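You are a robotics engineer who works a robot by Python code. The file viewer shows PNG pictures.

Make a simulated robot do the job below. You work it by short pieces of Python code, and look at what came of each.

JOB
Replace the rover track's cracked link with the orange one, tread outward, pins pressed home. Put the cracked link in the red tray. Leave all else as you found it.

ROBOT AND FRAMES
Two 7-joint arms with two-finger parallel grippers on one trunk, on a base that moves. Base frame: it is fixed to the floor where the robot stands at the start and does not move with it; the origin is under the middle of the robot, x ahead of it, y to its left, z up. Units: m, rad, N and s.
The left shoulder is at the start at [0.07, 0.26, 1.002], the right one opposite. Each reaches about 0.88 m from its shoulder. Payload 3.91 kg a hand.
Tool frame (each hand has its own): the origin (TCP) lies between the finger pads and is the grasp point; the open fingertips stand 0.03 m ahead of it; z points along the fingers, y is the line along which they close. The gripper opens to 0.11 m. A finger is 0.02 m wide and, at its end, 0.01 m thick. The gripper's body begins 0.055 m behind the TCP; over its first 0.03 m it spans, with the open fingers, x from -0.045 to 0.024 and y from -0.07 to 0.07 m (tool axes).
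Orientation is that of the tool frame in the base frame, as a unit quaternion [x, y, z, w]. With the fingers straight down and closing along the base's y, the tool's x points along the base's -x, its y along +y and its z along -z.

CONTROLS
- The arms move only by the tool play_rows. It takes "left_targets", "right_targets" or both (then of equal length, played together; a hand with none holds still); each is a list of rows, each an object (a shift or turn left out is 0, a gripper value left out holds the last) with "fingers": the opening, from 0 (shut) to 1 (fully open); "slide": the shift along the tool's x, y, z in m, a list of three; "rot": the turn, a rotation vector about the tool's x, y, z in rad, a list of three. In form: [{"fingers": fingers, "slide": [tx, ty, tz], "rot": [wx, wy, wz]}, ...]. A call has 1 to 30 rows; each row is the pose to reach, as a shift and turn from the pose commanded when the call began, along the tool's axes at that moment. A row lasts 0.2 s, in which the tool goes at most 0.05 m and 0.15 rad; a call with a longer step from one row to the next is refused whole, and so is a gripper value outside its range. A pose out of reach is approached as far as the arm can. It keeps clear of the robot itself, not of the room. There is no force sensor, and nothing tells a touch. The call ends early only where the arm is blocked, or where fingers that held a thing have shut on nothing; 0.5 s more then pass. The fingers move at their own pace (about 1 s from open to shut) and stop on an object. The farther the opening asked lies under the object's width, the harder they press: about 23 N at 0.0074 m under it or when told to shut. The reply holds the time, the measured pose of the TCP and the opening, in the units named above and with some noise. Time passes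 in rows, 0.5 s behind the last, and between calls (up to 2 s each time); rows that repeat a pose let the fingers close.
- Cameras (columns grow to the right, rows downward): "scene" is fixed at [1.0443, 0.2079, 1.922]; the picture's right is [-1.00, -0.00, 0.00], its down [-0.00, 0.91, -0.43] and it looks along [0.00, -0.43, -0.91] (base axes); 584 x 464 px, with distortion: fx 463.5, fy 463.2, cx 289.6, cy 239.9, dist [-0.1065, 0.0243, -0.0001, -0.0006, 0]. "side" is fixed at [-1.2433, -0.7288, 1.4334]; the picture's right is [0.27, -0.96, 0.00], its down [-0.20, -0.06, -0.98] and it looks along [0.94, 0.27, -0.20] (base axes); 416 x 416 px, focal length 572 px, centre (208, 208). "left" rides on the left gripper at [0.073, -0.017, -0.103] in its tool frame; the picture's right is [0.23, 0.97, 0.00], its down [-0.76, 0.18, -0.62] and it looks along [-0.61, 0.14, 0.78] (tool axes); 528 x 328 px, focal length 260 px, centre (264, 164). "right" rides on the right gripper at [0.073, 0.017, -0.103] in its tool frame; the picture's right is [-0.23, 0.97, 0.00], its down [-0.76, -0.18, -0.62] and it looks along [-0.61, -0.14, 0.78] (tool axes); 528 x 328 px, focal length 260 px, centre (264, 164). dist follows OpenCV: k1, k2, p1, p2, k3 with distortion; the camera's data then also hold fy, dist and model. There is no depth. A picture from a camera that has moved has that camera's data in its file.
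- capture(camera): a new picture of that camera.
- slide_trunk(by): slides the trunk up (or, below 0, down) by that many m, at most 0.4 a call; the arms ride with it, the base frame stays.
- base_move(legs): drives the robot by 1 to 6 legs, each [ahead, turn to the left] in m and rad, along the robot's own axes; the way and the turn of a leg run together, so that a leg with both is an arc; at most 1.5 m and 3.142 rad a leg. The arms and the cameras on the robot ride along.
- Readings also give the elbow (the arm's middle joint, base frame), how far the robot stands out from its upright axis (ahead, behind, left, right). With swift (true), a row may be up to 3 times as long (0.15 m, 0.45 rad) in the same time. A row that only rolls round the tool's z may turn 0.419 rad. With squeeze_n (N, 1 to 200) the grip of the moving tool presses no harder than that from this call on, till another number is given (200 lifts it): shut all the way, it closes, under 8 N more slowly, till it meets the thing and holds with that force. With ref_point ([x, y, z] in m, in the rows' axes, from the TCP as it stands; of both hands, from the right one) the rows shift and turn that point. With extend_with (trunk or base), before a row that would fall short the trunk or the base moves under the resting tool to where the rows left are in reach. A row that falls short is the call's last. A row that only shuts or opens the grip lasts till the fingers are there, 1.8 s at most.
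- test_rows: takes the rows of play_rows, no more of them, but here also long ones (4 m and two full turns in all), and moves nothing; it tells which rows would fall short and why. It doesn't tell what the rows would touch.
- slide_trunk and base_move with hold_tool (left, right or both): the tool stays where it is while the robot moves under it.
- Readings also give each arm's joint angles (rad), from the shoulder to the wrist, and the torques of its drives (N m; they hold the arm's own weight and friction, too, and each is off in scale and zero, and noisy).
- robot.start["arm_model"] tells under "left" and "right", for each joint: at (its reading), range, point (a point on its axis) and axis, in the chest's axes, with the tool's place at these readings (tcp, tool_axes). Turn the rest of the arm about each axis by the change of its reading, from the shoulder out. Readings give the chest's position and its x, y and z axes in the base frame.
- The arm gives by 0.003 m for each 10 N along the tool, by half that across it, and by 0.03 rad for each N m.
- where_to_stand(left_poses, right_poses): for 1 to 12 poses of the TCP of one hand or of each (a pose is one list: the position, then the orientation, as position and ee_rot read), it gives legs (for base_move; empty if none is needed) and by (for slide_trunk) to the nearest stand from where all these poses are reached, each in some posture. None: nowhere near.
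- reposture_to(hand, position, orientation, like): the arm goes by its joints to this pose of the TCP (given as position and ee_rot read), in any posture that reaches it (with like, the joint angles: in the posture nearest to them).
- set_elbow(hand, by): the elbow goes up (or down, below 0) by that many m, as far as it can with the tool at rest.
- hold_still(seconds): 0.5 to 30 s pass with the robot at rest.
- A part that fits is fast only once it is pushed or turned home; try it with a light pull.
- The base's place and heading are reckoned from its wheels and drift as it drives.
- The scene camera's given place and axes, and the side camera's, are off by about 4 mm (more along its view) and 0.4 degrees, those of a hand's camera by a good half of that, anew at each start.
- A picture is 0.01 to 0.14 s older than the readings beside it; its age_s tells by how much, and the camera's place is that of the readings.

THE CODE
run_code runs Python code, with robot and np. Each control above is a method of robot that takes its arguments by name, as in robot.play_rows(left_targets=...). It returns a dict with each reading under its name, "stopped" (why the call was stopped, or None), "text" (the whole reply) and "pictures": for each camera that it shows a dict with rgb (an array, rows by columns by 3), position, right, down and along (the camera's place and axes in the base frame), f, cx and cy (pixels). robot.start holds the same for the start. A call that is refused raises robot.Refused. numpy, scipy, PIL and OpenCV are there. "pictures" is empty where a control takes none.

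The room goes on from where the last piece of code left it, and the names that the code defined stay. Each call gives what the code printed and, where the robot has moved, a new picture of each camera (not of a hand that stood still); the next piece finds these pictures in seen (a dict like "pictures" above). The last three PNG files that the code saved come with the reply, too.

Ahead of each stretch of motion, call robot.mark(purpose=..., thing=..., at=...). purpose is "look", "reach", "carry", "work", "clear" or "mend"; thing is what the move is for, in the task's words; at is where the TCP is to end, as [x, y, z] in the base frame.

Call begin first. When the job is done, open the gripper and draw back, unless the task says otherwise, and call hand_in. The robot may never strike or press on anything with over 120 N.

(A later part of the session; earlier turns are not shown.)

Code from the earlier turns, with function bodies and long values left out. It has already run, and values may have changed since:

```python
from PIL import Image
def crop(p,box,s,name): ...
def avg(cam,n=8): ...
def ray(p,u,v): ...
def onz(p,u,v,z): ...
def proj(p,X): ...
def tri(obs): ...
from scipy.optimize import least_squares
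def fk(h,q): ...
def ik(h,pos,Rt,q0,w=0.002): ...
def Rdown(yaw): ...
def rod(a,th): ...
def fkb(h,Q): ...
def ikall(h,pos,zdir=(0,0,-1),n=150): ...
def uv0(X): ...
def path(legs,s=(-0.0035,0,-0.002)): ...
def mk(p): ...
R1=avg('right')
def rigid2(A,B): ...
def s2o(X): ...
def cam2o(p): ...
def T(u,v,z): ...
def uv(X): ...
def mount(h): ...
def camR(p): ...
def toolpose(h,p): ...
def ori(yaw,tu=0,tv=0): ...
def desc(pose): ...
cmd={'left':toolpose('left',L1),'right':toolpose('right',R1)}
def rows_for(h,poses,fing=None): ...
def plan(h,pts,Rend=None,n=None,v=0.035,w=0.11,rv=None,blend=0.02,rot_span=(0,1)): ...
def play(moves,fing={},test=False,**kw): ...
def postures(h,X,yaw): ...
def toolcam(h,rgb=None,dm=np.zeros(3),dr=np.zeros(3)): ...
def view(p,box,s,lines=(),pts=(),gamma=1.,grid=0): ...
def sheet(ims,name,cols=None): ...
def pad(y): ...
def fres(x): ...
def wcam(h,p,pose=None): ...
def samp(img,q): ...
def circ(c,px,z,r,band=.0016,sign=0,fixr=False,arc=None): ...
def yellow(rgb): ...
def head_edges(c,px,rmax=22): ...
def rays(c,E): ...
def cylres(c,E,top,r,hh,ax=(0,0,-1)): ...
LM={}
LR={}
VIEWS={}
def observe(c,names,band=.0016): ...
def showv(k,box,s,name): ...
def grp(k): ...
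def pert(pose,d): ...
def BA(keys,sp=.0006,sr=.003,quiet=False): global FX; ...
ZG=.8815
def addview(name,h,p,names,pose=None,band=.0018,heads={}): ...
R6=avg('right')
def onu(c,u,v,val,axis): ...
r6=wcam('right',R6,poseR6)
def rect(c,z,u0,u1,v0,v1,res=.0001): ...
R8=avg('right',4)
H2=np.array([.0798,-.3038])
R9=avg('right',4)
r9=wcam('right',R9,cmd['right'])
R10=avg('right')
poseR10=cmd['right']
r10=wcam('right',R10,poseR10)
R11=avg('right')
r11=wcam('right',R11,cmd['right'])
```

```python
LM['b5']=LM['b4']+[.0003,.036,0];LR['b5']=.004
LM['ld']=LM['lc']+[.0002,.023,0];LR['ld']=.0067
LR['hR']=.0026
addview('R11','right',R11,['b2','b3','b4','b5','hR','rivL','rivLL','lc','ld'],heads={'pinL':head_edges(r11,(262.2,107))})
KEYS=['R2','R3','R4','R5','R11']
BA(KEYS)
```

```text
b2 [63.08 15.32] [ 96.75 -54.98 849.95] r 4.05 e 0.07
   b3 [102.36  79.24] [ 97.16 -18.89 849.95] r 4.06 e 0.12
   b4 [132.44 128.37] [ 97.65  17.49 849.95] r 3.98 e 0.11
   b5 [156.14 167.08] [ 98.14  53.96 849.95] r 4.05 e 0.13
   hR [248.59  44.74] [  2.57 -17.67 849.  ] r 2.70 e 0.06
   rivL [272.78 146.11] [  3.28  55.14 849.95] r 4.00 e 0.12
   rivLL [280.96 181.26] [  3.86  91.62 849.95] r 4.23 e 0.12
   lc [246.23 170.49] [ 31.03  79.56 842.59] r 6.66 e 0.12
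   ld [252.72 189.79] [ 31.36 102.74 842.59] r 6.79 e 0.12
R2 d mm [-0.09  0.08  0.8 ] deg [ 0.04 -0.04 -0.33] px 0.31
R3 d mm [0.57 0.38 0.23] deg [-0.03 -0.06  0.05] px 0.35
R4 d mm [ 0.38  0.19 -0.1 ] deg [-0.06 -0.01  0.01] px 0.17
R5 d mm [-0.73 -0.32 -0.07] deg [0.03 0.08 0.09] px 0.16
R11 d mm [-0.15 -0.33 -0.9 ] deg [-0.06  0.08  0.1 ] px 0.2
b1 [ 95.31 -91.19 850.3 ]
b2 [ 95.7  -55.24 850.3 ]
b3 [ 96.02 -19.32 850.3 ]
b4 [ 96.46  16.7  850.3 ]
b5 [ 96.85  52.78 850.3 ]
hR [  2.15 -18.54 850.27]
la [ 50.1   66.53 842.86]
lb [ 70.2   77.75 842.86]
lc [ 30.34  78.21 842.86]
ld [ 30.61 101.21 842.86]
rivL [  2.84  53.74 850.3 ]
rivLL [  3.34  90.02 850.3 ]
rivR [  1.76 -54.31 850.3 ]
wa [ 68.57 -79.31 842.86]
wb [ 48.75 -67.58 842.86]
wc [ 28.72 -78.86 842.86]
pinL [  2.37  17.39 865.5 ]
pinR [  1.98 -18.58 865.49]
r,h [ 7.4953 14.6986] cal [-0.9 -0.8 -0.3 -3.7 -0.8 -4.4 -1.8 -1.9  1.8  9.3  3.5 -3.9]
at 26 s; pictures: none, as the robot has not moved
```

```python
PL=np.array([.0020,.0173])
ps=plan('right',[T(*PL,ZG)],n=3)
r=play({'right':ps+[ps[-1]]},{'right':[.28,.25,.22,0]})
R12=avg('right');addview('R12','right',R12,['b2','b3','b4','b5','hR'])
assert 0.012<r['right_opening']<0.016
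robot.mark(purpose='work',thing='second pin of the cracked link',at=list(T(*PL,ZG+.056)))
r=play({'right':[(T(PL[0]+.0005*min(1,d/.01),PL[1],ZG+d),ori(90)) for d in (.002,.005,.009,.014,.021,.03,.04,.05,.056)]})
R13=avg('right');r13=wcam('right',R13,cmd['right'])
sheet([view(R12,(200,0,330,200),5),view(R13,(200,0,330,200),5)],'a.png')
```

```text
right cmd uvz(mm) [  2.   17.3 881.5] yaw 90.00 zaxis(uv,deg) [0. 0.] 
   cam uvz(mm) [  2.54  16.65 880.79] yaw 90.24 zaxis(uv,deg) [0.2 0.1] 
   read [  2.7  16.7 882.1] open 0.0136 elbow [-0.003 -0.221  1.222] chestz 1.0015 
   q [2.22, 0.014, -2.014, 1.74, -1.031, 0.567, 2.149] tq [25.41, 8.19, 4.07, -2.25, -0.17, -0.22, 0.13]
   b2 [31.17 23.5 ] [ 95.07 -55.1  850.3 ] r 4.00 e 0.07
   b3 [81.38 95.53] [ 95.35 -19.18 850.3 ] r 3.96 e 0.06
   b4 [118.41 148.19] [ 95.44  16.71 850.3 ] r 4.04 e 0.07
   b5 [146.34 188.57] [ 95.84  52.65 850.3 ] r 4.07 e 0.13
   hR [248.8  56.8] [  1.28 -18.31 850.27] r 2.68 e 0.01
right cmd uvz(mm) [  2.5  17.3 937.5] yaw 90.00 zaxis(uv,deg) [0. 0.] 
   cam uvz(mm) [  4.35  16.77 937.79] yaw 90.18 zaxis(uv,deg) [ 0.01 -0.08] 
   read [  2.7  15.5 940. ] open 0.0136 elbow [-0.023 -0.235  1.251] chestz 1.0014 
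   q [2.328, 0.016, -2.0, 1.679, -1.068, 0.71, 2.093] tq [24.24, 8.19, 3.91, -2.31, -0.12, -0.21, 0.19]
at 29 s; pictures: scene, right, side, a.png
```

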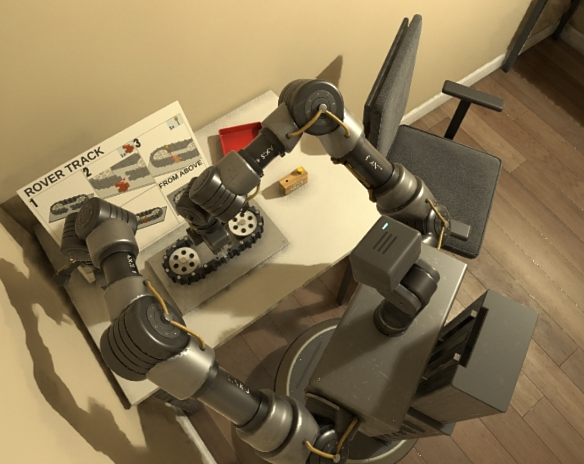

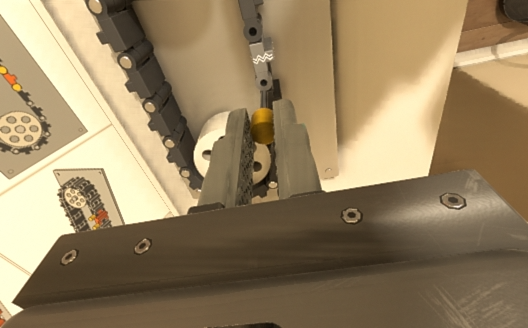

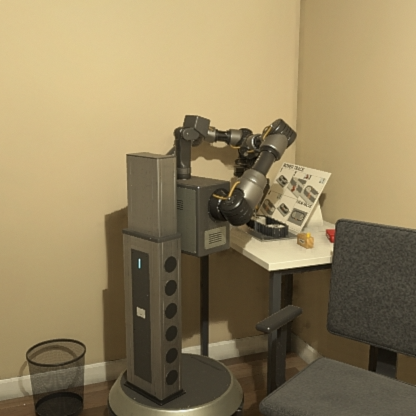

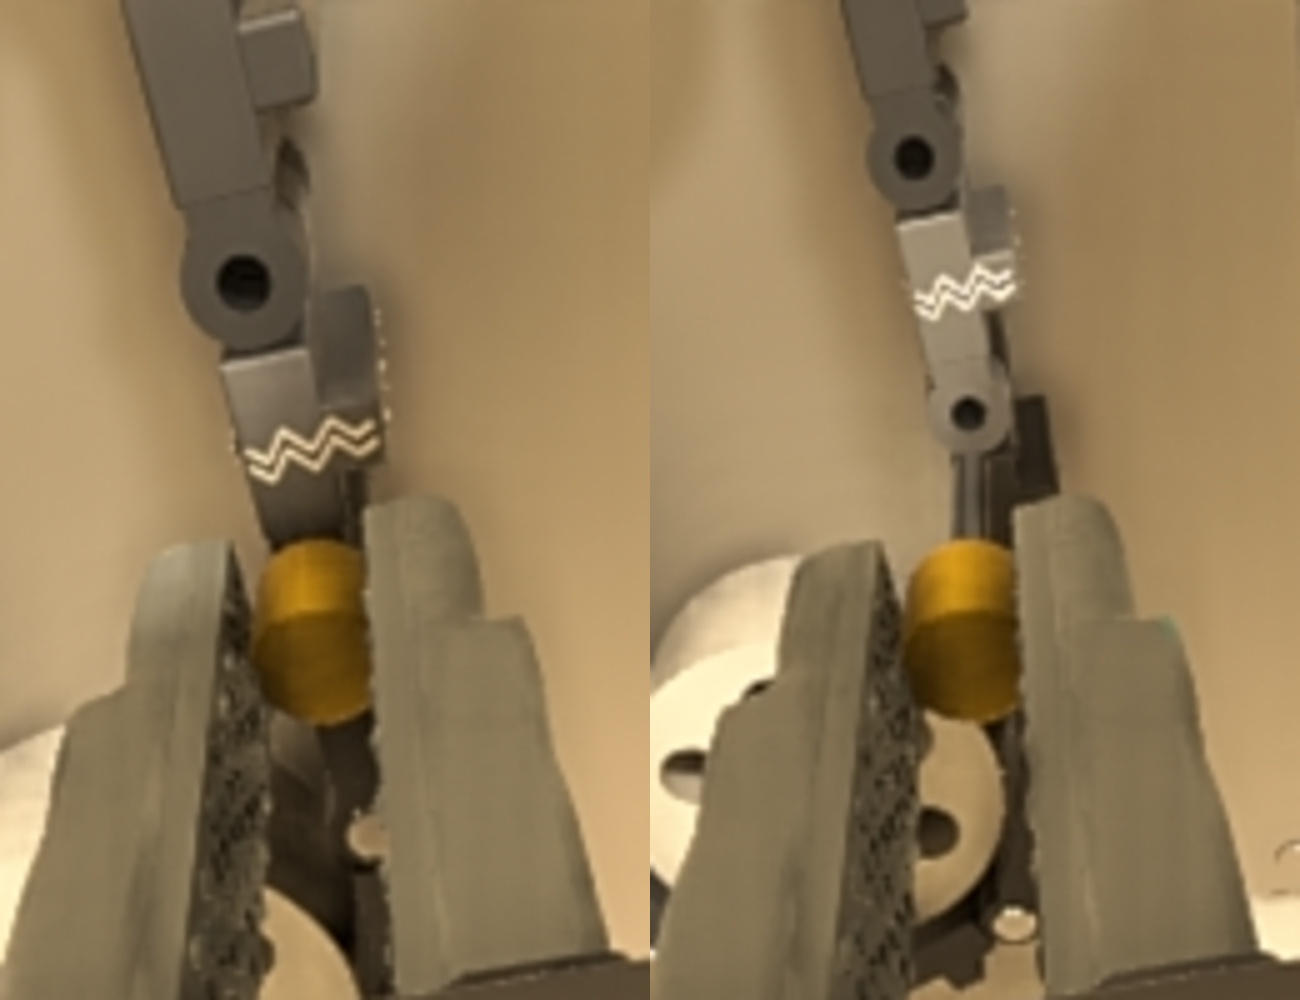

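```python
LM['hL']=np.array([.0025,.0175,.8502]);LR['hL']=.0026
addview('R13','right',R13,['b2','b3','b4','b5','hR','hL'])
def grp(k): return 'wheel' if k[0] in 'wl' else 'riv' if k[:3]=='riv' or k[0]=='b' else 'top' if k in('hR','hL') else k
KEYS+=['R12','R13'];BA(KEYS,quiet=True);print(LM['hR'],LM['hL'],LM['rivR'])
sheet([Image.fromarray(rect(VIEWS[k]['c'],LM['hR'][2],-.02,.02,-.04,.04)) for k in('R11','R12','R13')],'b.png')
H1=np.array([.0794,-.2591])
robot.mark(purpose='carry',thing='second pin, to the pin block',at=list(T(*H1,.8775)))
r=play({'right':plan('right',[T(.0794,-.2591,.945),T(*H1,.921)],n=13,blend=.03)})
R14=avg('right');r14=wcam('right',R14,cmd['right']);tp=uv(cmd['right'][0])
for z in (.843,.845,.847): print(z,circ(r14,proj(r14,[.08,-.2587,.845]),z,.0032,sign=1,arc=(170,370)))
view(r14,(220,20,310,150),8,pts=[tp+[.0005,.0004,-.072],tp+[.0005,.0004,-.076]]).save('a.png')
```

```text
b2 [95.38  6.23] [ 94.42 -54.47 850.3 ] r 3.91 e 0.06
   b3 [125.8   62.67] [ 94.72 -18.95 850.3 ] r 4.01 e 0.12
   b4 [149.93 107.46] [ 95.02  16.7  850.3 ] r 4.01 e 0.12
   b5 [169.59 143.79] [ 95.25  52.41 850.3 ] r 4.01 e 0.08
   hR [252.86  31.77] [  1.48 -18.04 850.27] r 2.61 e 0.06
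   hL [263.72  82.9 ] [  2.27  17.61 850.2 ] r 2.55 e 0.06
R2 d mm [-0.23  0.19  0.7 ] deg [ 0.03 -0.02 -0.32] px 0.31
R3 d mm [0.37 0.45 0.11] deg [-0.03 -0.04  0.07] px 0.35
R4 d mm [ 0.18  0.25 -0.23] deg [-0.08  0.01  0.03] px 0.21
R5 d mm [-0.9  -0.21 -0.17] deg [0.01 0.12 0.11] px 0.19
R11 d mm [-0.32 -0.12 -1.06] deg [-0.13  0.14  0.07] px 0.17
R12 d mm [ 0.62 -0.11 -0.26] deg [ 0.12 -0.01  0.02] px 0.17
R13 d mm [ 0.17 -0.44  0.89] deg [-0.04 -0.13 -0.03] px 0.17
pinL [  2.18  17.65 865.09]
pinR [  1.8  -18.38 865.08]
r,h [ 7.5091 14.7341] cal [-1.  -0.8 -0.3 -3.7 -0.2 -4.5 -1.8 -1.9  1.8  9.3  4.  -3.9]
[ 0.002  -0.0183  0.8496] [0.0028 0.0177 0.8496] [ 0.0016 -0.0542  0.8501]
right cmd uvz(mm) [  79.4 -259.1  921. ] yaw 90.00 zaxis(uv,deg) [0. 0.] 
   cam uvz(mm) [  80.7  -259.61  919.9 ] yaw 90.24 zaxis(uv,deg) [-0.08 -0.06] 
   read [  78.  -259.7  920.9] open 0.0136 elbow [ 0.003 -0.492  1.234] chestz 1.001 
   q [2.484, 0.691, -2.239, 2.129, -1.199, 0.553, 1.719] tq [19.82, -4.34, 4.4, -1.75, -0.05, -0.21, 0.15]
0.843 (array([262.5941,  89.9049]), array([ 0.0803, -0.2575,  0.843 ]), np.float64(0.0033265957140150245), np.float64(0.055524590047693806))
0.845 (array([262.5979,  89.9031]), array([ 0.0801, -0.2583,  0.845 ]), np.float64(0.0032848395150497514), np.float64(0.05660024182910532))
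0.847 (array([262.5974,  89.8888]), array([ 0.08  , -0.2591,  0.847 ]), np.float64(0.003242271927761742), np.float64(0.05129175897115998))
at 32 s; pictures: scene, right, side, b.png, a.png
```

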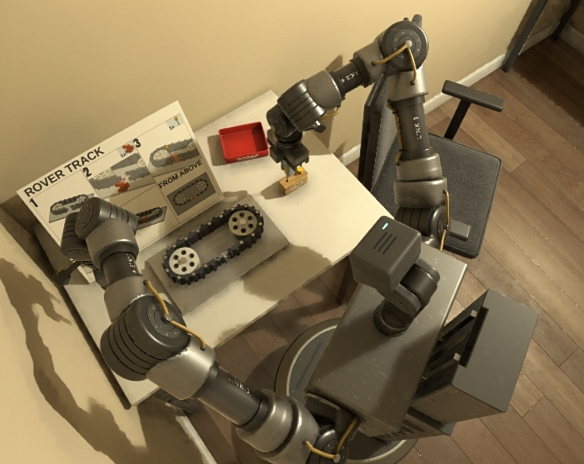

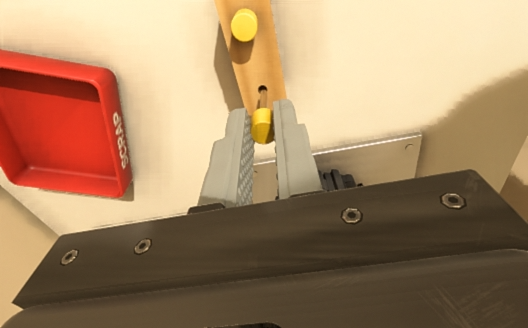

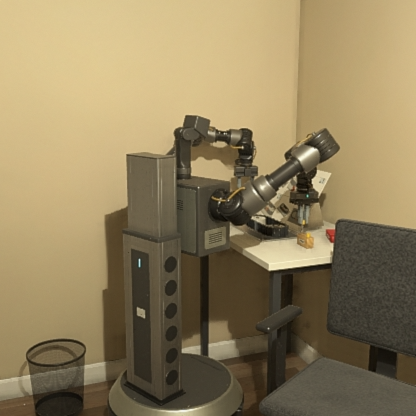

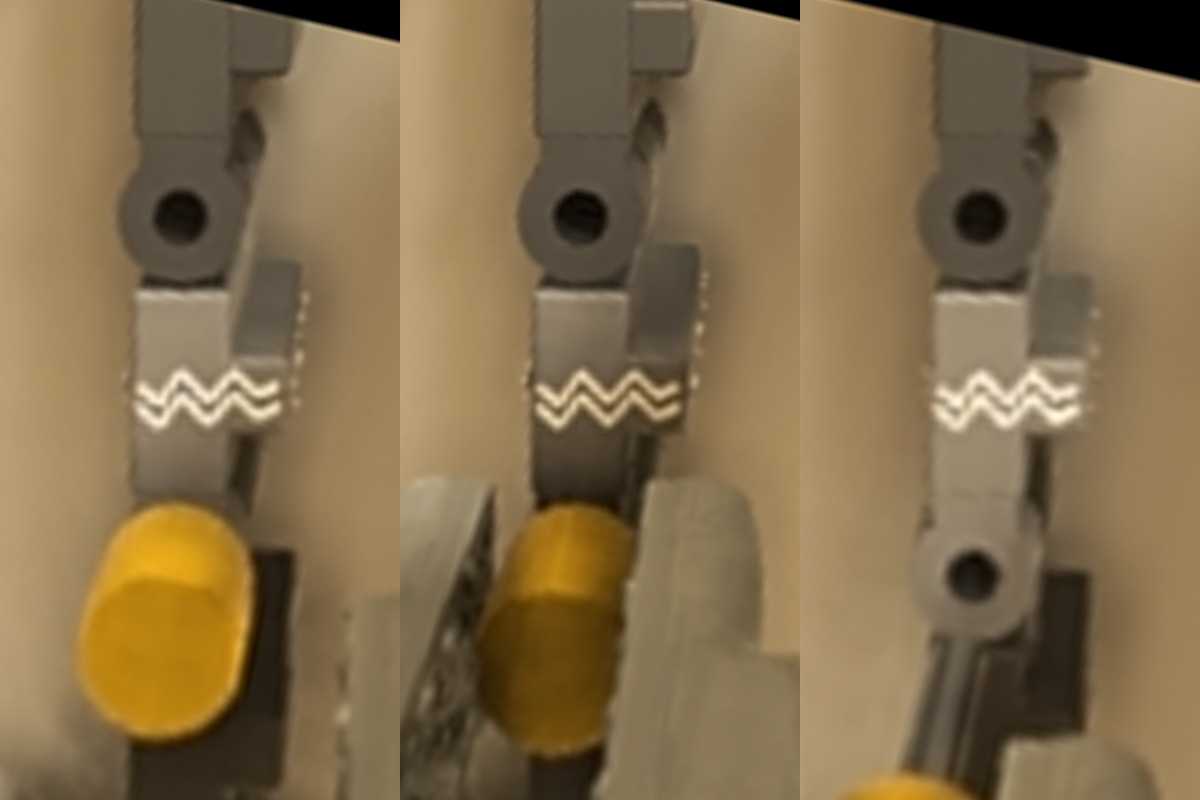

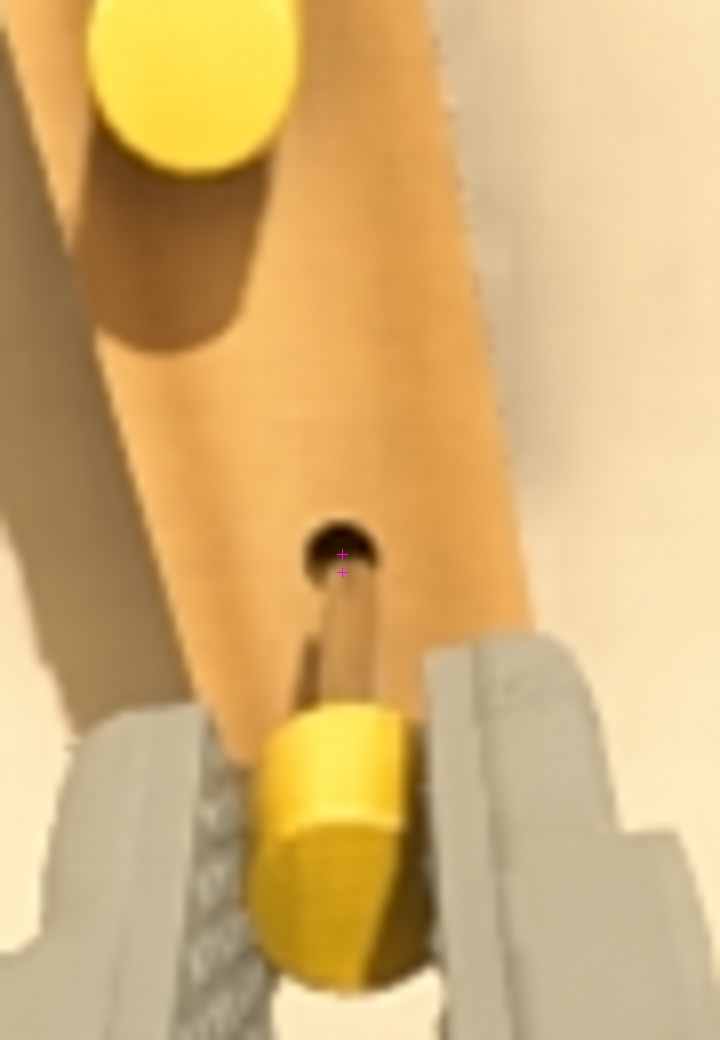

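```python
H1=np.array([.0802,-.2589])
r=play({'right':[(T(*H1,z),ori(90)) for z in (.919,.916,.912,.907)]})
R15=avg('right',4)
def headrow(p):
    a=p['rgb'][100:152,258:265].astype(float).mean(1);s=(a[:,0]-a[:,2])/(a[:,0]+1);k=np.where(s>.72)[0];return 100+k.min(),100+k.max()
print(headrow(R14),headrow(R15))
view(R15,(220,20,310,150),8).save('a.png')
```

```text
right cmd uvz(mm) [  80.2 -258.9  907. ] yaw 90.00 zaxis(uv,deg) [0. 0.] 
   cam uvz(mm) [  81.66 -260.66  907.1 ] yaw 90.28 zaxis(uv,deg) [-0.06  0.01] 
   read [  80.3 -259.1  909.6] open 0.0136 elbow [ 0.003 -0.488  1.227] chestz 1.0008 
   q [2.468, 0.689, -2.264, 2.14, -1.169, 0.524, 1.731] tq [19.98, -4.17, 4.5, -1.38, -0.06, -0.17, 0.07]
(np.int64(123), np.int64(142)) (np.int64(123), np.int64(142))
at 33 s; pictures: scene, right, side, a.png
```

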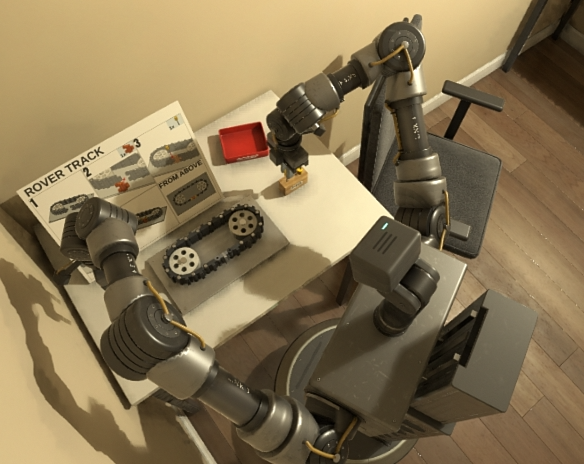

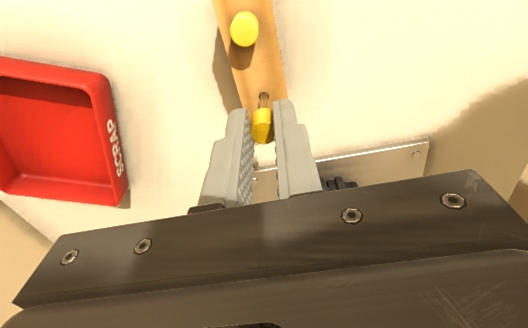

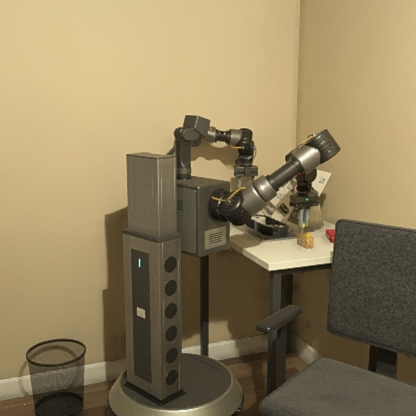

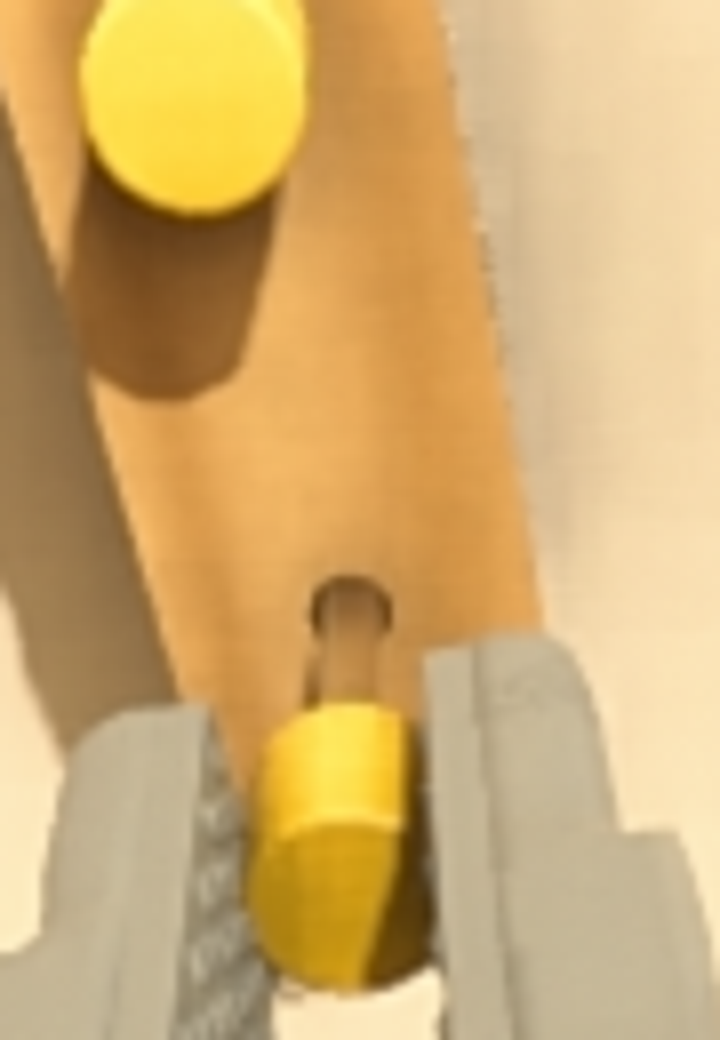

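```python
r=play({'right':[(T(*H1,z),ori(90)) for z in (.901,.893,.885,.880,.8775)]})
robot.mark(purpose='clear',thing='second pin',at=list(T(*H1,.905)))
r=play({'right':[cmd['right']]+[(T(*H1,z),ori(90)) for z in (.888,.905)]},{'right':.28})
R16=avg('right');poseR16=cmd['right']
CL=np.array([-.0008,-.0003])
robot.mark(purpose='reach',thing='cracked link',at=list(T(*CL,.858)))
r=play({'right':plan('right',[T(.04,-.13,.92),T(*CL,.896)],ori(89.3),n=10,blend=.13)})
R17=avg('right');r17=wcam('right',R17,cmd['right'])
sheet([view(R16,(200,0,330,200),5),view(R17,(200,0,330,200),5)],'a.png')
addview('R17','right',R17,['b2','b3','b4','b5','hR','hL','rivR','rivL'])
def locate(name):
    V=VIEWS[name]
    def f(d):
        c=wcam(V['h'],V['p'],pert(V['pose'],d))
        return np.concatenate([d/np.r_[[.002]*3,[.003]*3]]+[(proj(c,LM[k])-q)/(.12 if grp(k)!='riv' else .25) for k,q in V['o'].items()])
    s=least_squares(f,np.zeros(6),x_scale=1e-3,loss='soft_l1',f_scale=2);V['d']=s.x;V['true']=pert(V['pose'],s.x);V['c']=wcam(V['h'],V['p'],V['true'])
    print(name,'d mm',np.round(s.x[:3]*1e3,2),'deg',np.round(np.degrees(s.x[3:]),2),{k:round(float(np.linalg.norm(proj(V['c'],LM[k])-q)),2) for k,q in V['o'].items()});print('  true',desc(V['true']))
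    return V['c']
c=locate('R17')
```

```text
right cmd uvz(mm) [  80.2 -258.9  877.5] yaw 90.00 zaxis(uv,deg) [0. 0.] 
   cam uvz(mm) [  79.64 -258.96  876.72] yaw 90.23 zaxis(uv,deg) [-0.1   0.04] 
   read [  79.5 -258.8  878.2] open 0.0136 elbow [ 0.023 -0.489  1.203] chestz 1.0007 
   q [2.368, 0.717, -2.213, 2.168, -1.189, 0.436, 1.756] tq [20.61, -4.21, 4.78, -1.55, -0.13, 0.01, 0.23]
right cmd uvz(mm) [  80.2 -258.9  905. ] yaw 90.00 zaxis(uv,deg) [0. 0.] 
   cam uvz(mm) [  80.78 -258.6   905.45] yaw 90.16 zaxis(uv,deg) [-0.05 -0.03] 
   read [  79.8 -258.3  906. ] open 0.0304 elbow [ 0.015 -0.494  1.217] chestz 1.0007 
   q [2.423, 0.712, -2.192, 2.138, -1.229, 0.51, 1.728] tq [20.44, -5.03, 4.7, -1.88, -0.3, 0.05, 0.04]
right cmd uvz(mm) [ -0.8  -0.3 896. ] yaw 89.30 zaxis(uv,deg) [0. 0.] 
   cam uvz(mm) [  0.26  -0.28 895.96] yaw 89.66 zaxis(uv,deg) [ 0.02 -0.19] 
   read [ -0.8   0.8 898.2] open 0.0304 elbow [ 0.005 -0.239  1.227] chestz 1.0011 
   q [2.232, 0.063, -1.962, 1.784, -1.093, 0.576, 2.152] tq [24.83, 7.63, 4.12, -2.03, -0.01, -0.19, 0.24]
   b2 [69.11 53.38] [ 94.58 -56.88 850.14] r 4.02 e 0.07
   b3 [107.6 111.5] [ 95.12 -21.05 850.14] r 3.94 e 0.06
   b4 [137.03 155.79] [ 95.59  14.63 850.14] r 3.97 e 0.12
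   b5 [160.31 190.87] [ 96.09  50.38 850.14] r 3.97 e 0.18
   hR [251.45  78.21] [  1.61 -19.88 849.57] r 2.63 e 0.05
   hL [264.42 129.99] [  2.46  15.85 849.57] r 2.48 e 0.06
   rivR [233.17   9.4 ] [  1.2  -55.65 850.14] r 3.96 e 0.12
   rivL [275.52 171.  ] [  2.65  52.05 850.14] r 4.11 e 0.11
R17 d mm [0.22 1.4  0.67] deg [-0.05  0.03  0.18] {'b2': 0.1, 'b3': 0.13, 'b4': 0.14, 'b5': 0.22, 'hR': 0.03, 'hL': 0.12, 'rivR': 0.22, 'rivL': 0.23}
  true uvz(mm) [ -0.58   1.1  896.67] yaw 89.48 zaxis(uv,deg) [-0.03 -0.05]
at 38 s; pictures: scene, right, side, a.png
```

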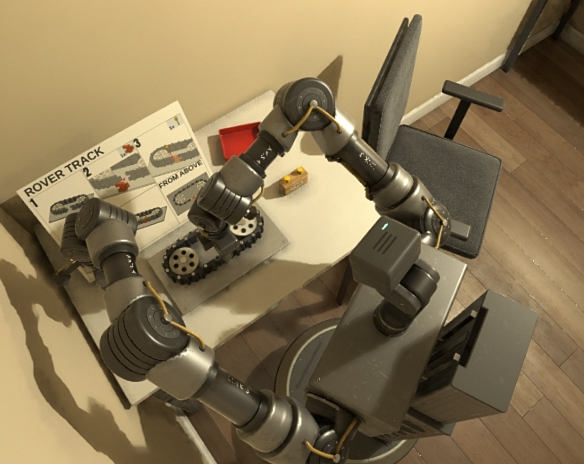

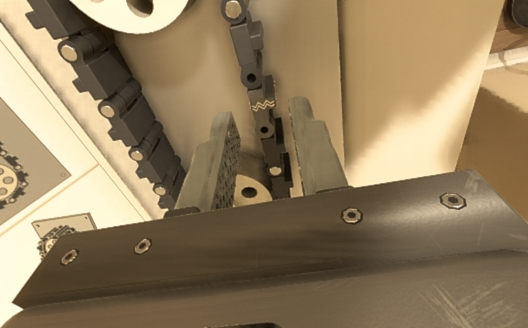

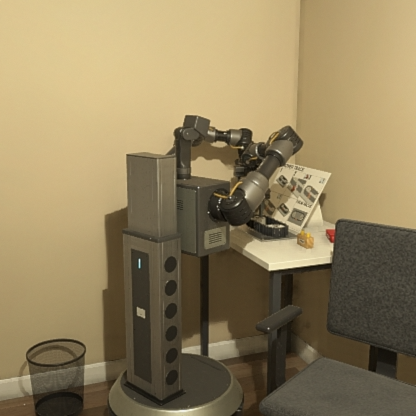

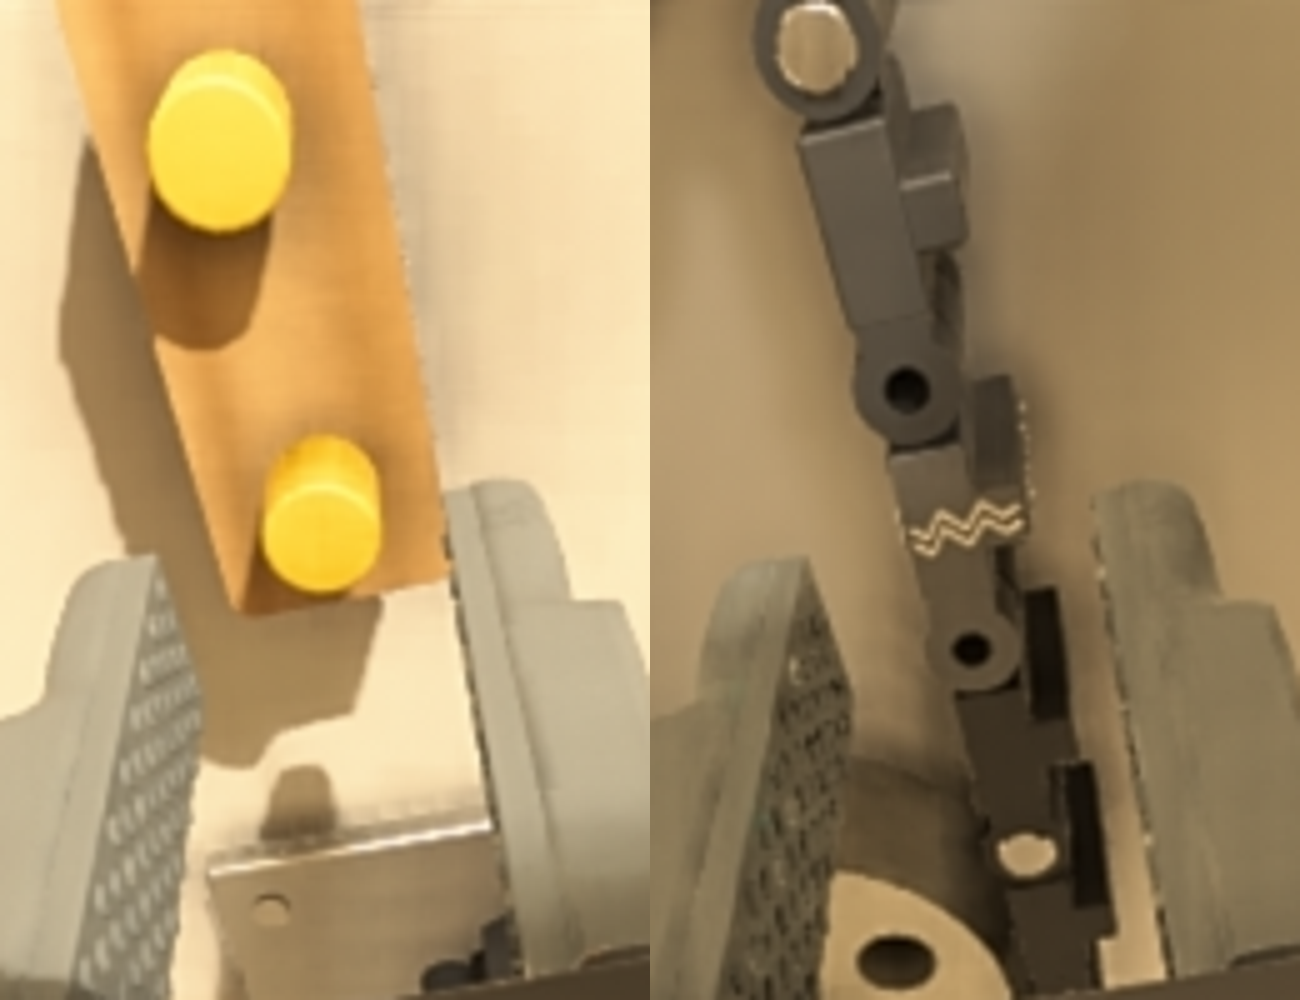

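```python
CL=np.array([-.0011,-.0008])
ps=plan('right',[T(*CL,.858)],ori(89.2),n=4)
r=play({'right':ps+[ps[-1]]},{'right':[.28,.27,.25,.22,0]})
R18=avg('right');addview('R18','right',R18,['b2','b3','hR','rivR','wb']);c=locate('R18')
view(R18,(180,0,340,210),5).save('a.png')
r1=wcam('right',R1)
for a,b in (((224,66),(155,107)),((322,134),(160,209)),((268,194),(57,203)),((178,148),(20,97))):
    print(tri([(r1,*a),(r6,*b)]))
sheet([view(R1,(160,50,340,210),4),view(R6,(0,70,180,230),4)],'b.png')
```

```text
right cmd uvz(mm) [ -1.1  -0.8 858. ] yaw 89.20 zaxis(uv,deg) [0. 0.] 
   cam uvz(mm) [ -0.98  -0.84 858.41] yaw 89.15 zaxis(uv,deg) [-0.07 -0.13] 
   read [ -0.5   0.6 858.5] open 0.015 elbow [ 0.018 -0.232  1.201] chestz 1.0012 
   q [2.157, 0.059, -1.977, 1.81, -1.077, 0.487, 2.183] tq [25.74, 5.98, 4.52, -1.77, -0.11, -0.21, 0.16]
   b2 [20.18 81.84] [ 94.24 -56.25 850.14] r 3.98 e 0.06
   b3 [ 75.38 147.51] [ 94.44 -20.52 850.14] r 4.04 e 0.07
   hR [248.94 108.07] [  1.2  -20.25 849.57] r 2.65 e 0.06
   rivR [223.95  26.24] [  1.08 -55.81 850.14] r 3.90 e 0.06
   wb [105.34  18.33] [ 47.72 -68.75 842.73] r 6.75 e 0.05
R18 d mm [0.67 1.44 1.13] deg [ 0.01  0.14 -0.28] {'b2': 0.08, 'b3': 0.19, 'hR': 0.08, 'rivR': 0.2, 'wb': 0.01}
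  true uvz(mm) [ -0.43   0.64 859.13] yaw 88.92 zaxis(uv,deg) [-0.14  0.01]
(array([ 0.2026, -0.2861,  0.8018]), [array([ 0.5322, -0.9519]), array([-1.1455, -0.0144])])
(array([ 0.2434, -0.1746,  0.8328]), [array([ 0.6457, -0.9346]), array([-1.0558,  0.138 ])])
(array([ 0.3418, -0.2158,  0.8384]), [array([-1.448 ,  2.1316]), array([ 3.5943, -0.6673])])
(array([ 0.3017, -0.3292,  0.8219]), [array([-0.7933,  1.138 ]), array([ 2.3905, -0.0285])])
at 40 s; pictures: scene, right, side, a.png, b.png
```

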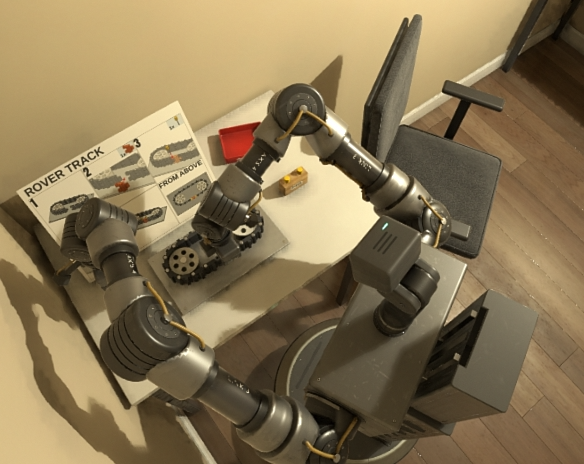

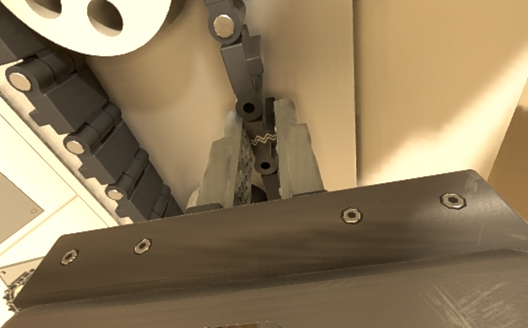

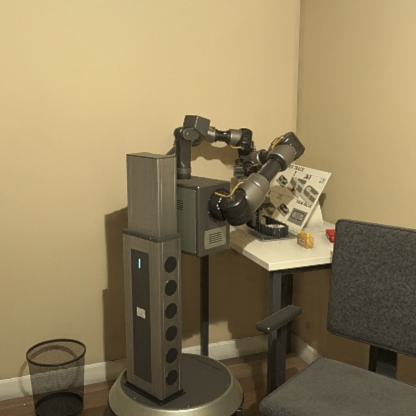

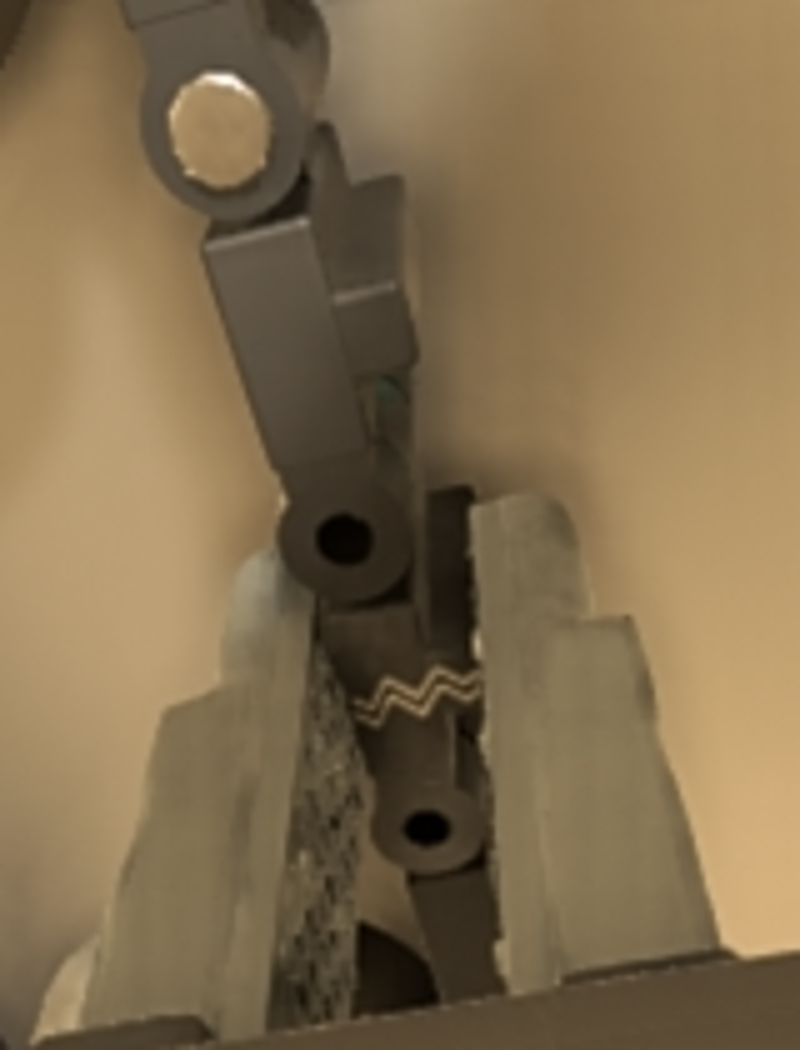

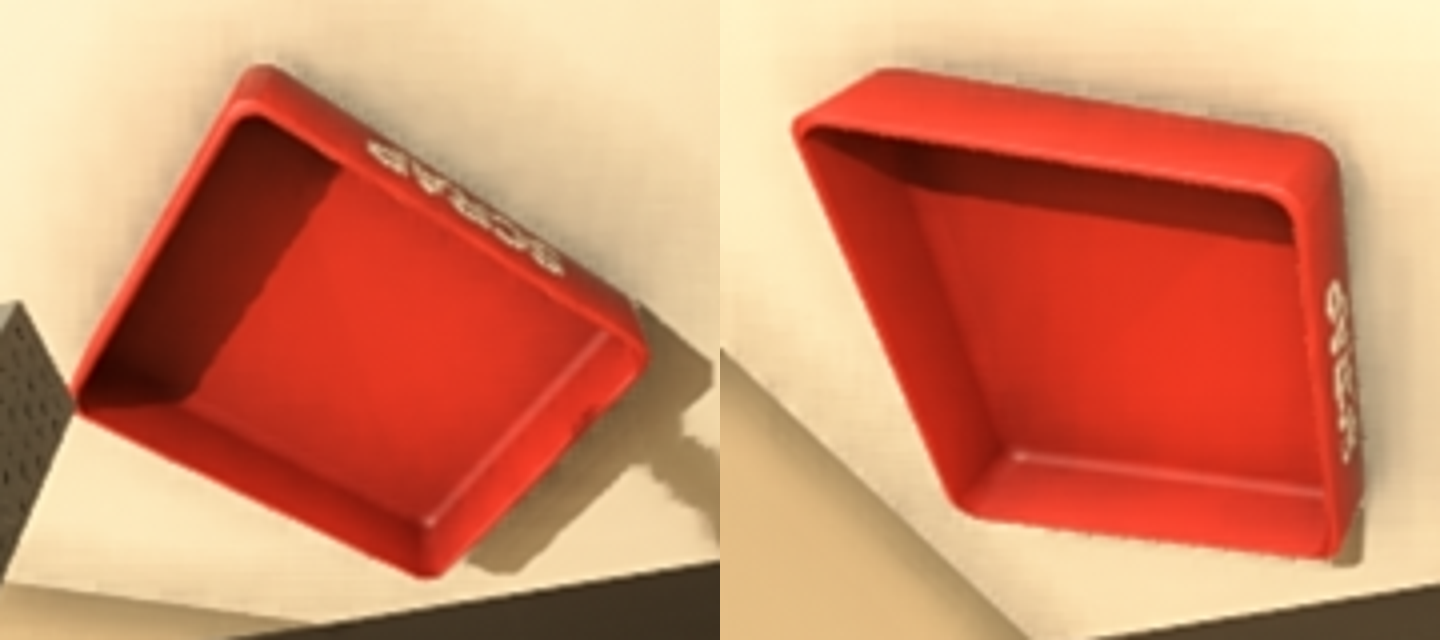

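```python
print(tri([(r1,160+429/4,50+524/4),(r6,(1018-720)/4,70+457/4)]))
robot.mark(purpose='work',thing='cracked link',at=list(T(CL[0]-.024,CL[1],.8583)))
r=play({'right':[(T(CL[0]-d,CL[1]+.01*d,.858+min(.0003,d*.1)),ori(89.2)) for d in (.002,.005,.009,.014,.02,.024)]})
R19=avg('right');addview('R19','right',R19,['b3','b4','hR','rivR','wb']);c=locate('R19')
view(R19,(100,0,340,210),5,gamma=.8).save('a.png')
```

```text
(array([ 0.3467, -0.2137,  0.8049]), [array([-0.1114,  0.1781]), array([ 0.2821, -0.05  ])])
right cmd uvz(mm) [-25.1   -0.56 858.3 ] yaw 89.20 zaxis(uv,deg) [0. 0.] 
   cam uvz(mm) [-25.21  -0.   858.19] yaw 89.13 zaxis(uv,deg) [-0.08 -0.22] 
   read [-26.1   0.6 859.2] open 0.015 elbow [ 0.014 -0.229  1.207] chestz 1.0008 
   q [2.171, 0.044, -1.948, 1.878, -1.059, 0.473, 2.272] tq [24.16, 6.94, 4.43, -1.52, -0.09, -0.21, 0.17]
   b3 [ 35.37 156.67] [ 95.39 -20.1  850.14] r 3.96 e 0.07
   b4 [ 79.43 201.61] [ 95.66  15.49 850.14] r 4.02 e 0.12
   hR [199.6  119.61] [  2.08 -19.7  849.57] r 2.63 e 0.01
   rivR [165.19  43.99] [  2.05 -55.06 850.14] r 3.93 e 0.06
   wb [53.39 35.08] [ 48.65 -68.19 842.73] r 6.77 e 0.06
R19 d mm [-0.59  0.85  1.41] deg [ 0.08  0.23 -0.18] {'b3': 0.08, 'b4': 0.19, 'hR': 0.17, 'rivR': 0.53, 'wb': 0.01}
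  true uvz(mm) [-25.69   0.29 859.71] yaw 89.02 zaxis(uv,deg) [-0.23  0.08]
at 42 s; pictures: scene, right, side, a.png
```

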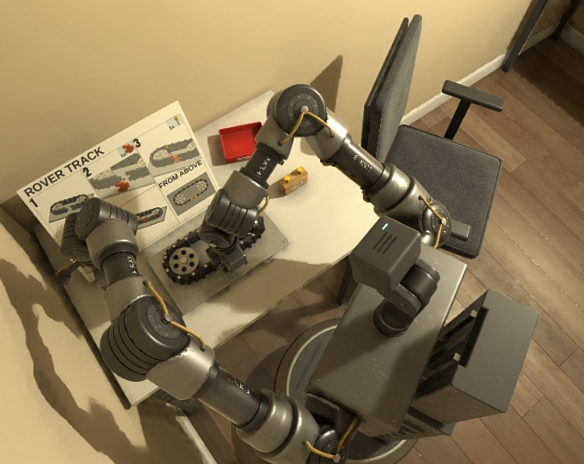

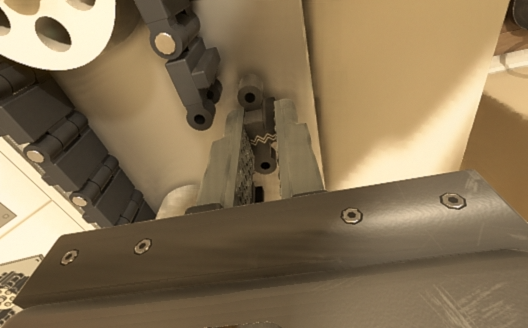

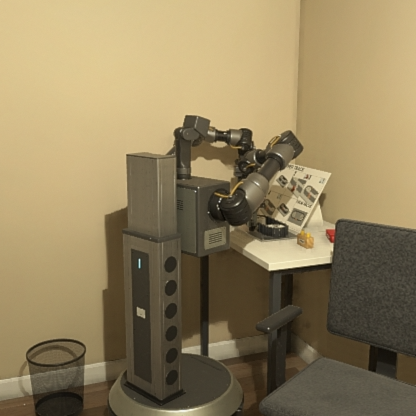

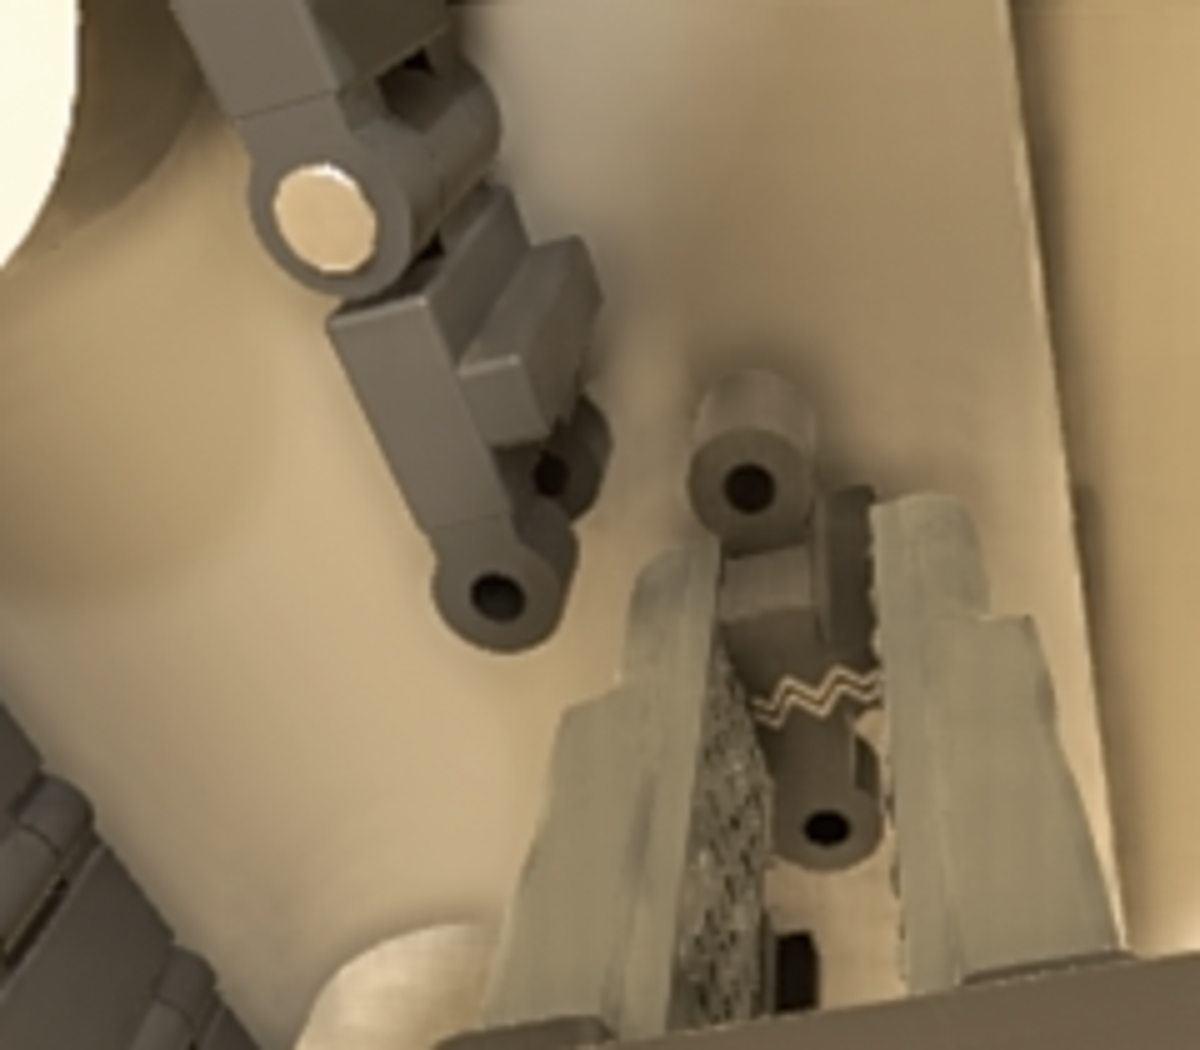

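```python
c=VIEWS['R19']['c']
print(circ(c,(100+827/5,828/5),.85,.0026,sign=1))
for z in (.835,.837,.839): print(circ(c,(100+749/5,487/5),z,.0026,sign=1))
TR=np.array([.265,-.25])
ps=plan('right',[T(-.026,-.0006,.93),T(.09,-.19,.945),T(*TR,.93),T(*TR,.8555)],ori(80),n=20,blend=.035)
print(np.round([uv(p[0]) for p in ps],3));print(play({'right':ps},test=True))
```

```text
(array([265.461 , 165.7104]), array([-0.0225,  0.0174,  0.85  ]), np.float64(0.0025866963082855883), np.float64(0.05433214027389084))
(array([249.9668,  97.8179]), array([-0.0228, -0.017 ,  0.835 ]), np.float64(0.0027405681673559855), np.float64(0.05571938724623776))
(array([249.9706,  97.8191]), array([-0.0231, -0.0179,  0.837 ]), np.float64(0.002695669130655108), np.float64(0.05568531328996058))
(array([249.9692,  97.8104]), array([-0.0234, -0.0187,  0.839 ]), np.float64(0.0026537198834760915), np.float64(0.05315473873275392))
[[-0.025 -0.001  0.868]
 [-0.025 -0.001  0.888]
 [-0.023 -0.005  0.916]
 [-0.011 -0.025  0.931]
 [ 0.004 -0.05   0.934]
 [ 0.019 -0.075  0.936]
 [ 0.035 -0.1    0.938]
 [ 0.05  -0.125  0.94 ]
 [ 0.065 -0.149  0.942]
 [ 0.082 -0.174  0.943]
 [ 0.104 -0.192  0.943]
 [ 0.131 -0.204  0.942]
 [ 0.158 -0.213  0.939]
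 [ 0.186 -0.223  0.937]
 [ 0.213 -0.232  0.934]
 [ 0.241 -0.242  0.931]
 [ 0.262 -0.249  0.914]
 [ 0.265 -0.25   0.885]
 [ 0.265 -0.25   0.865]
 [ 0.265 -0.25   0.856]]
every row is in reach
at 42 s; pictures: scene, side
```

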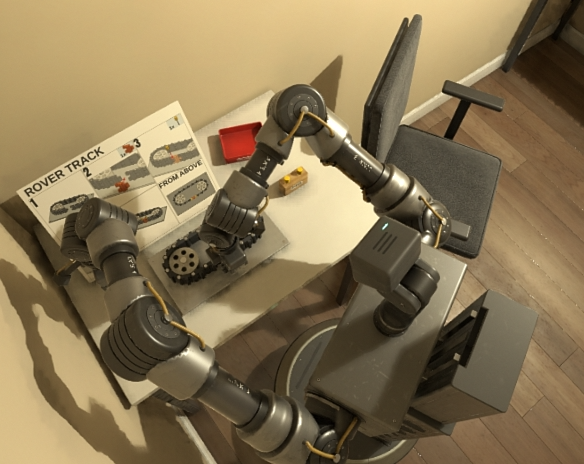

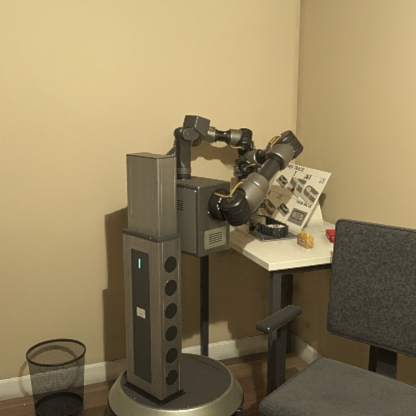

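```python
robot.mark(purpose='carry',thing='cracked link, to the red tray',at=list(T(*TR,.8555)))
ps=plan('right',[T(-.026,-.0006,.93),T(.09,-.19,.94),T(*TR,.925),T(*TR,.8555)],ori(90),n=20,blend=.035)
r=play({'right':ps})
R20=avg('right',4);view(R20,(100,0,430,220),4).save('a.png')
```

```text
right cmd uvz(mm) [ 265.  -250.   855.5] yaw 90.00 zaxis(uv,deg) [0. 0.] 
   cam uvz(mm) [ 263.94 -250.68  854.04] yaw 90.18 zaxis(uv,deg) [-0.28 -0.06] 
   read [ 264.7 -250.2  855.2] open 0.015 elbow [ 0.068 -0.393  1.164] chestz 1.0014 
   q [2.131, 0.501, -2.389, 1.312, -1.19, 0.604, 1.136] tq [29.63, -1.62, 4.43, -1.77, -0.06, -0.16, 0.2]
at 46 s; pictures: scene, right, side, a.png
```

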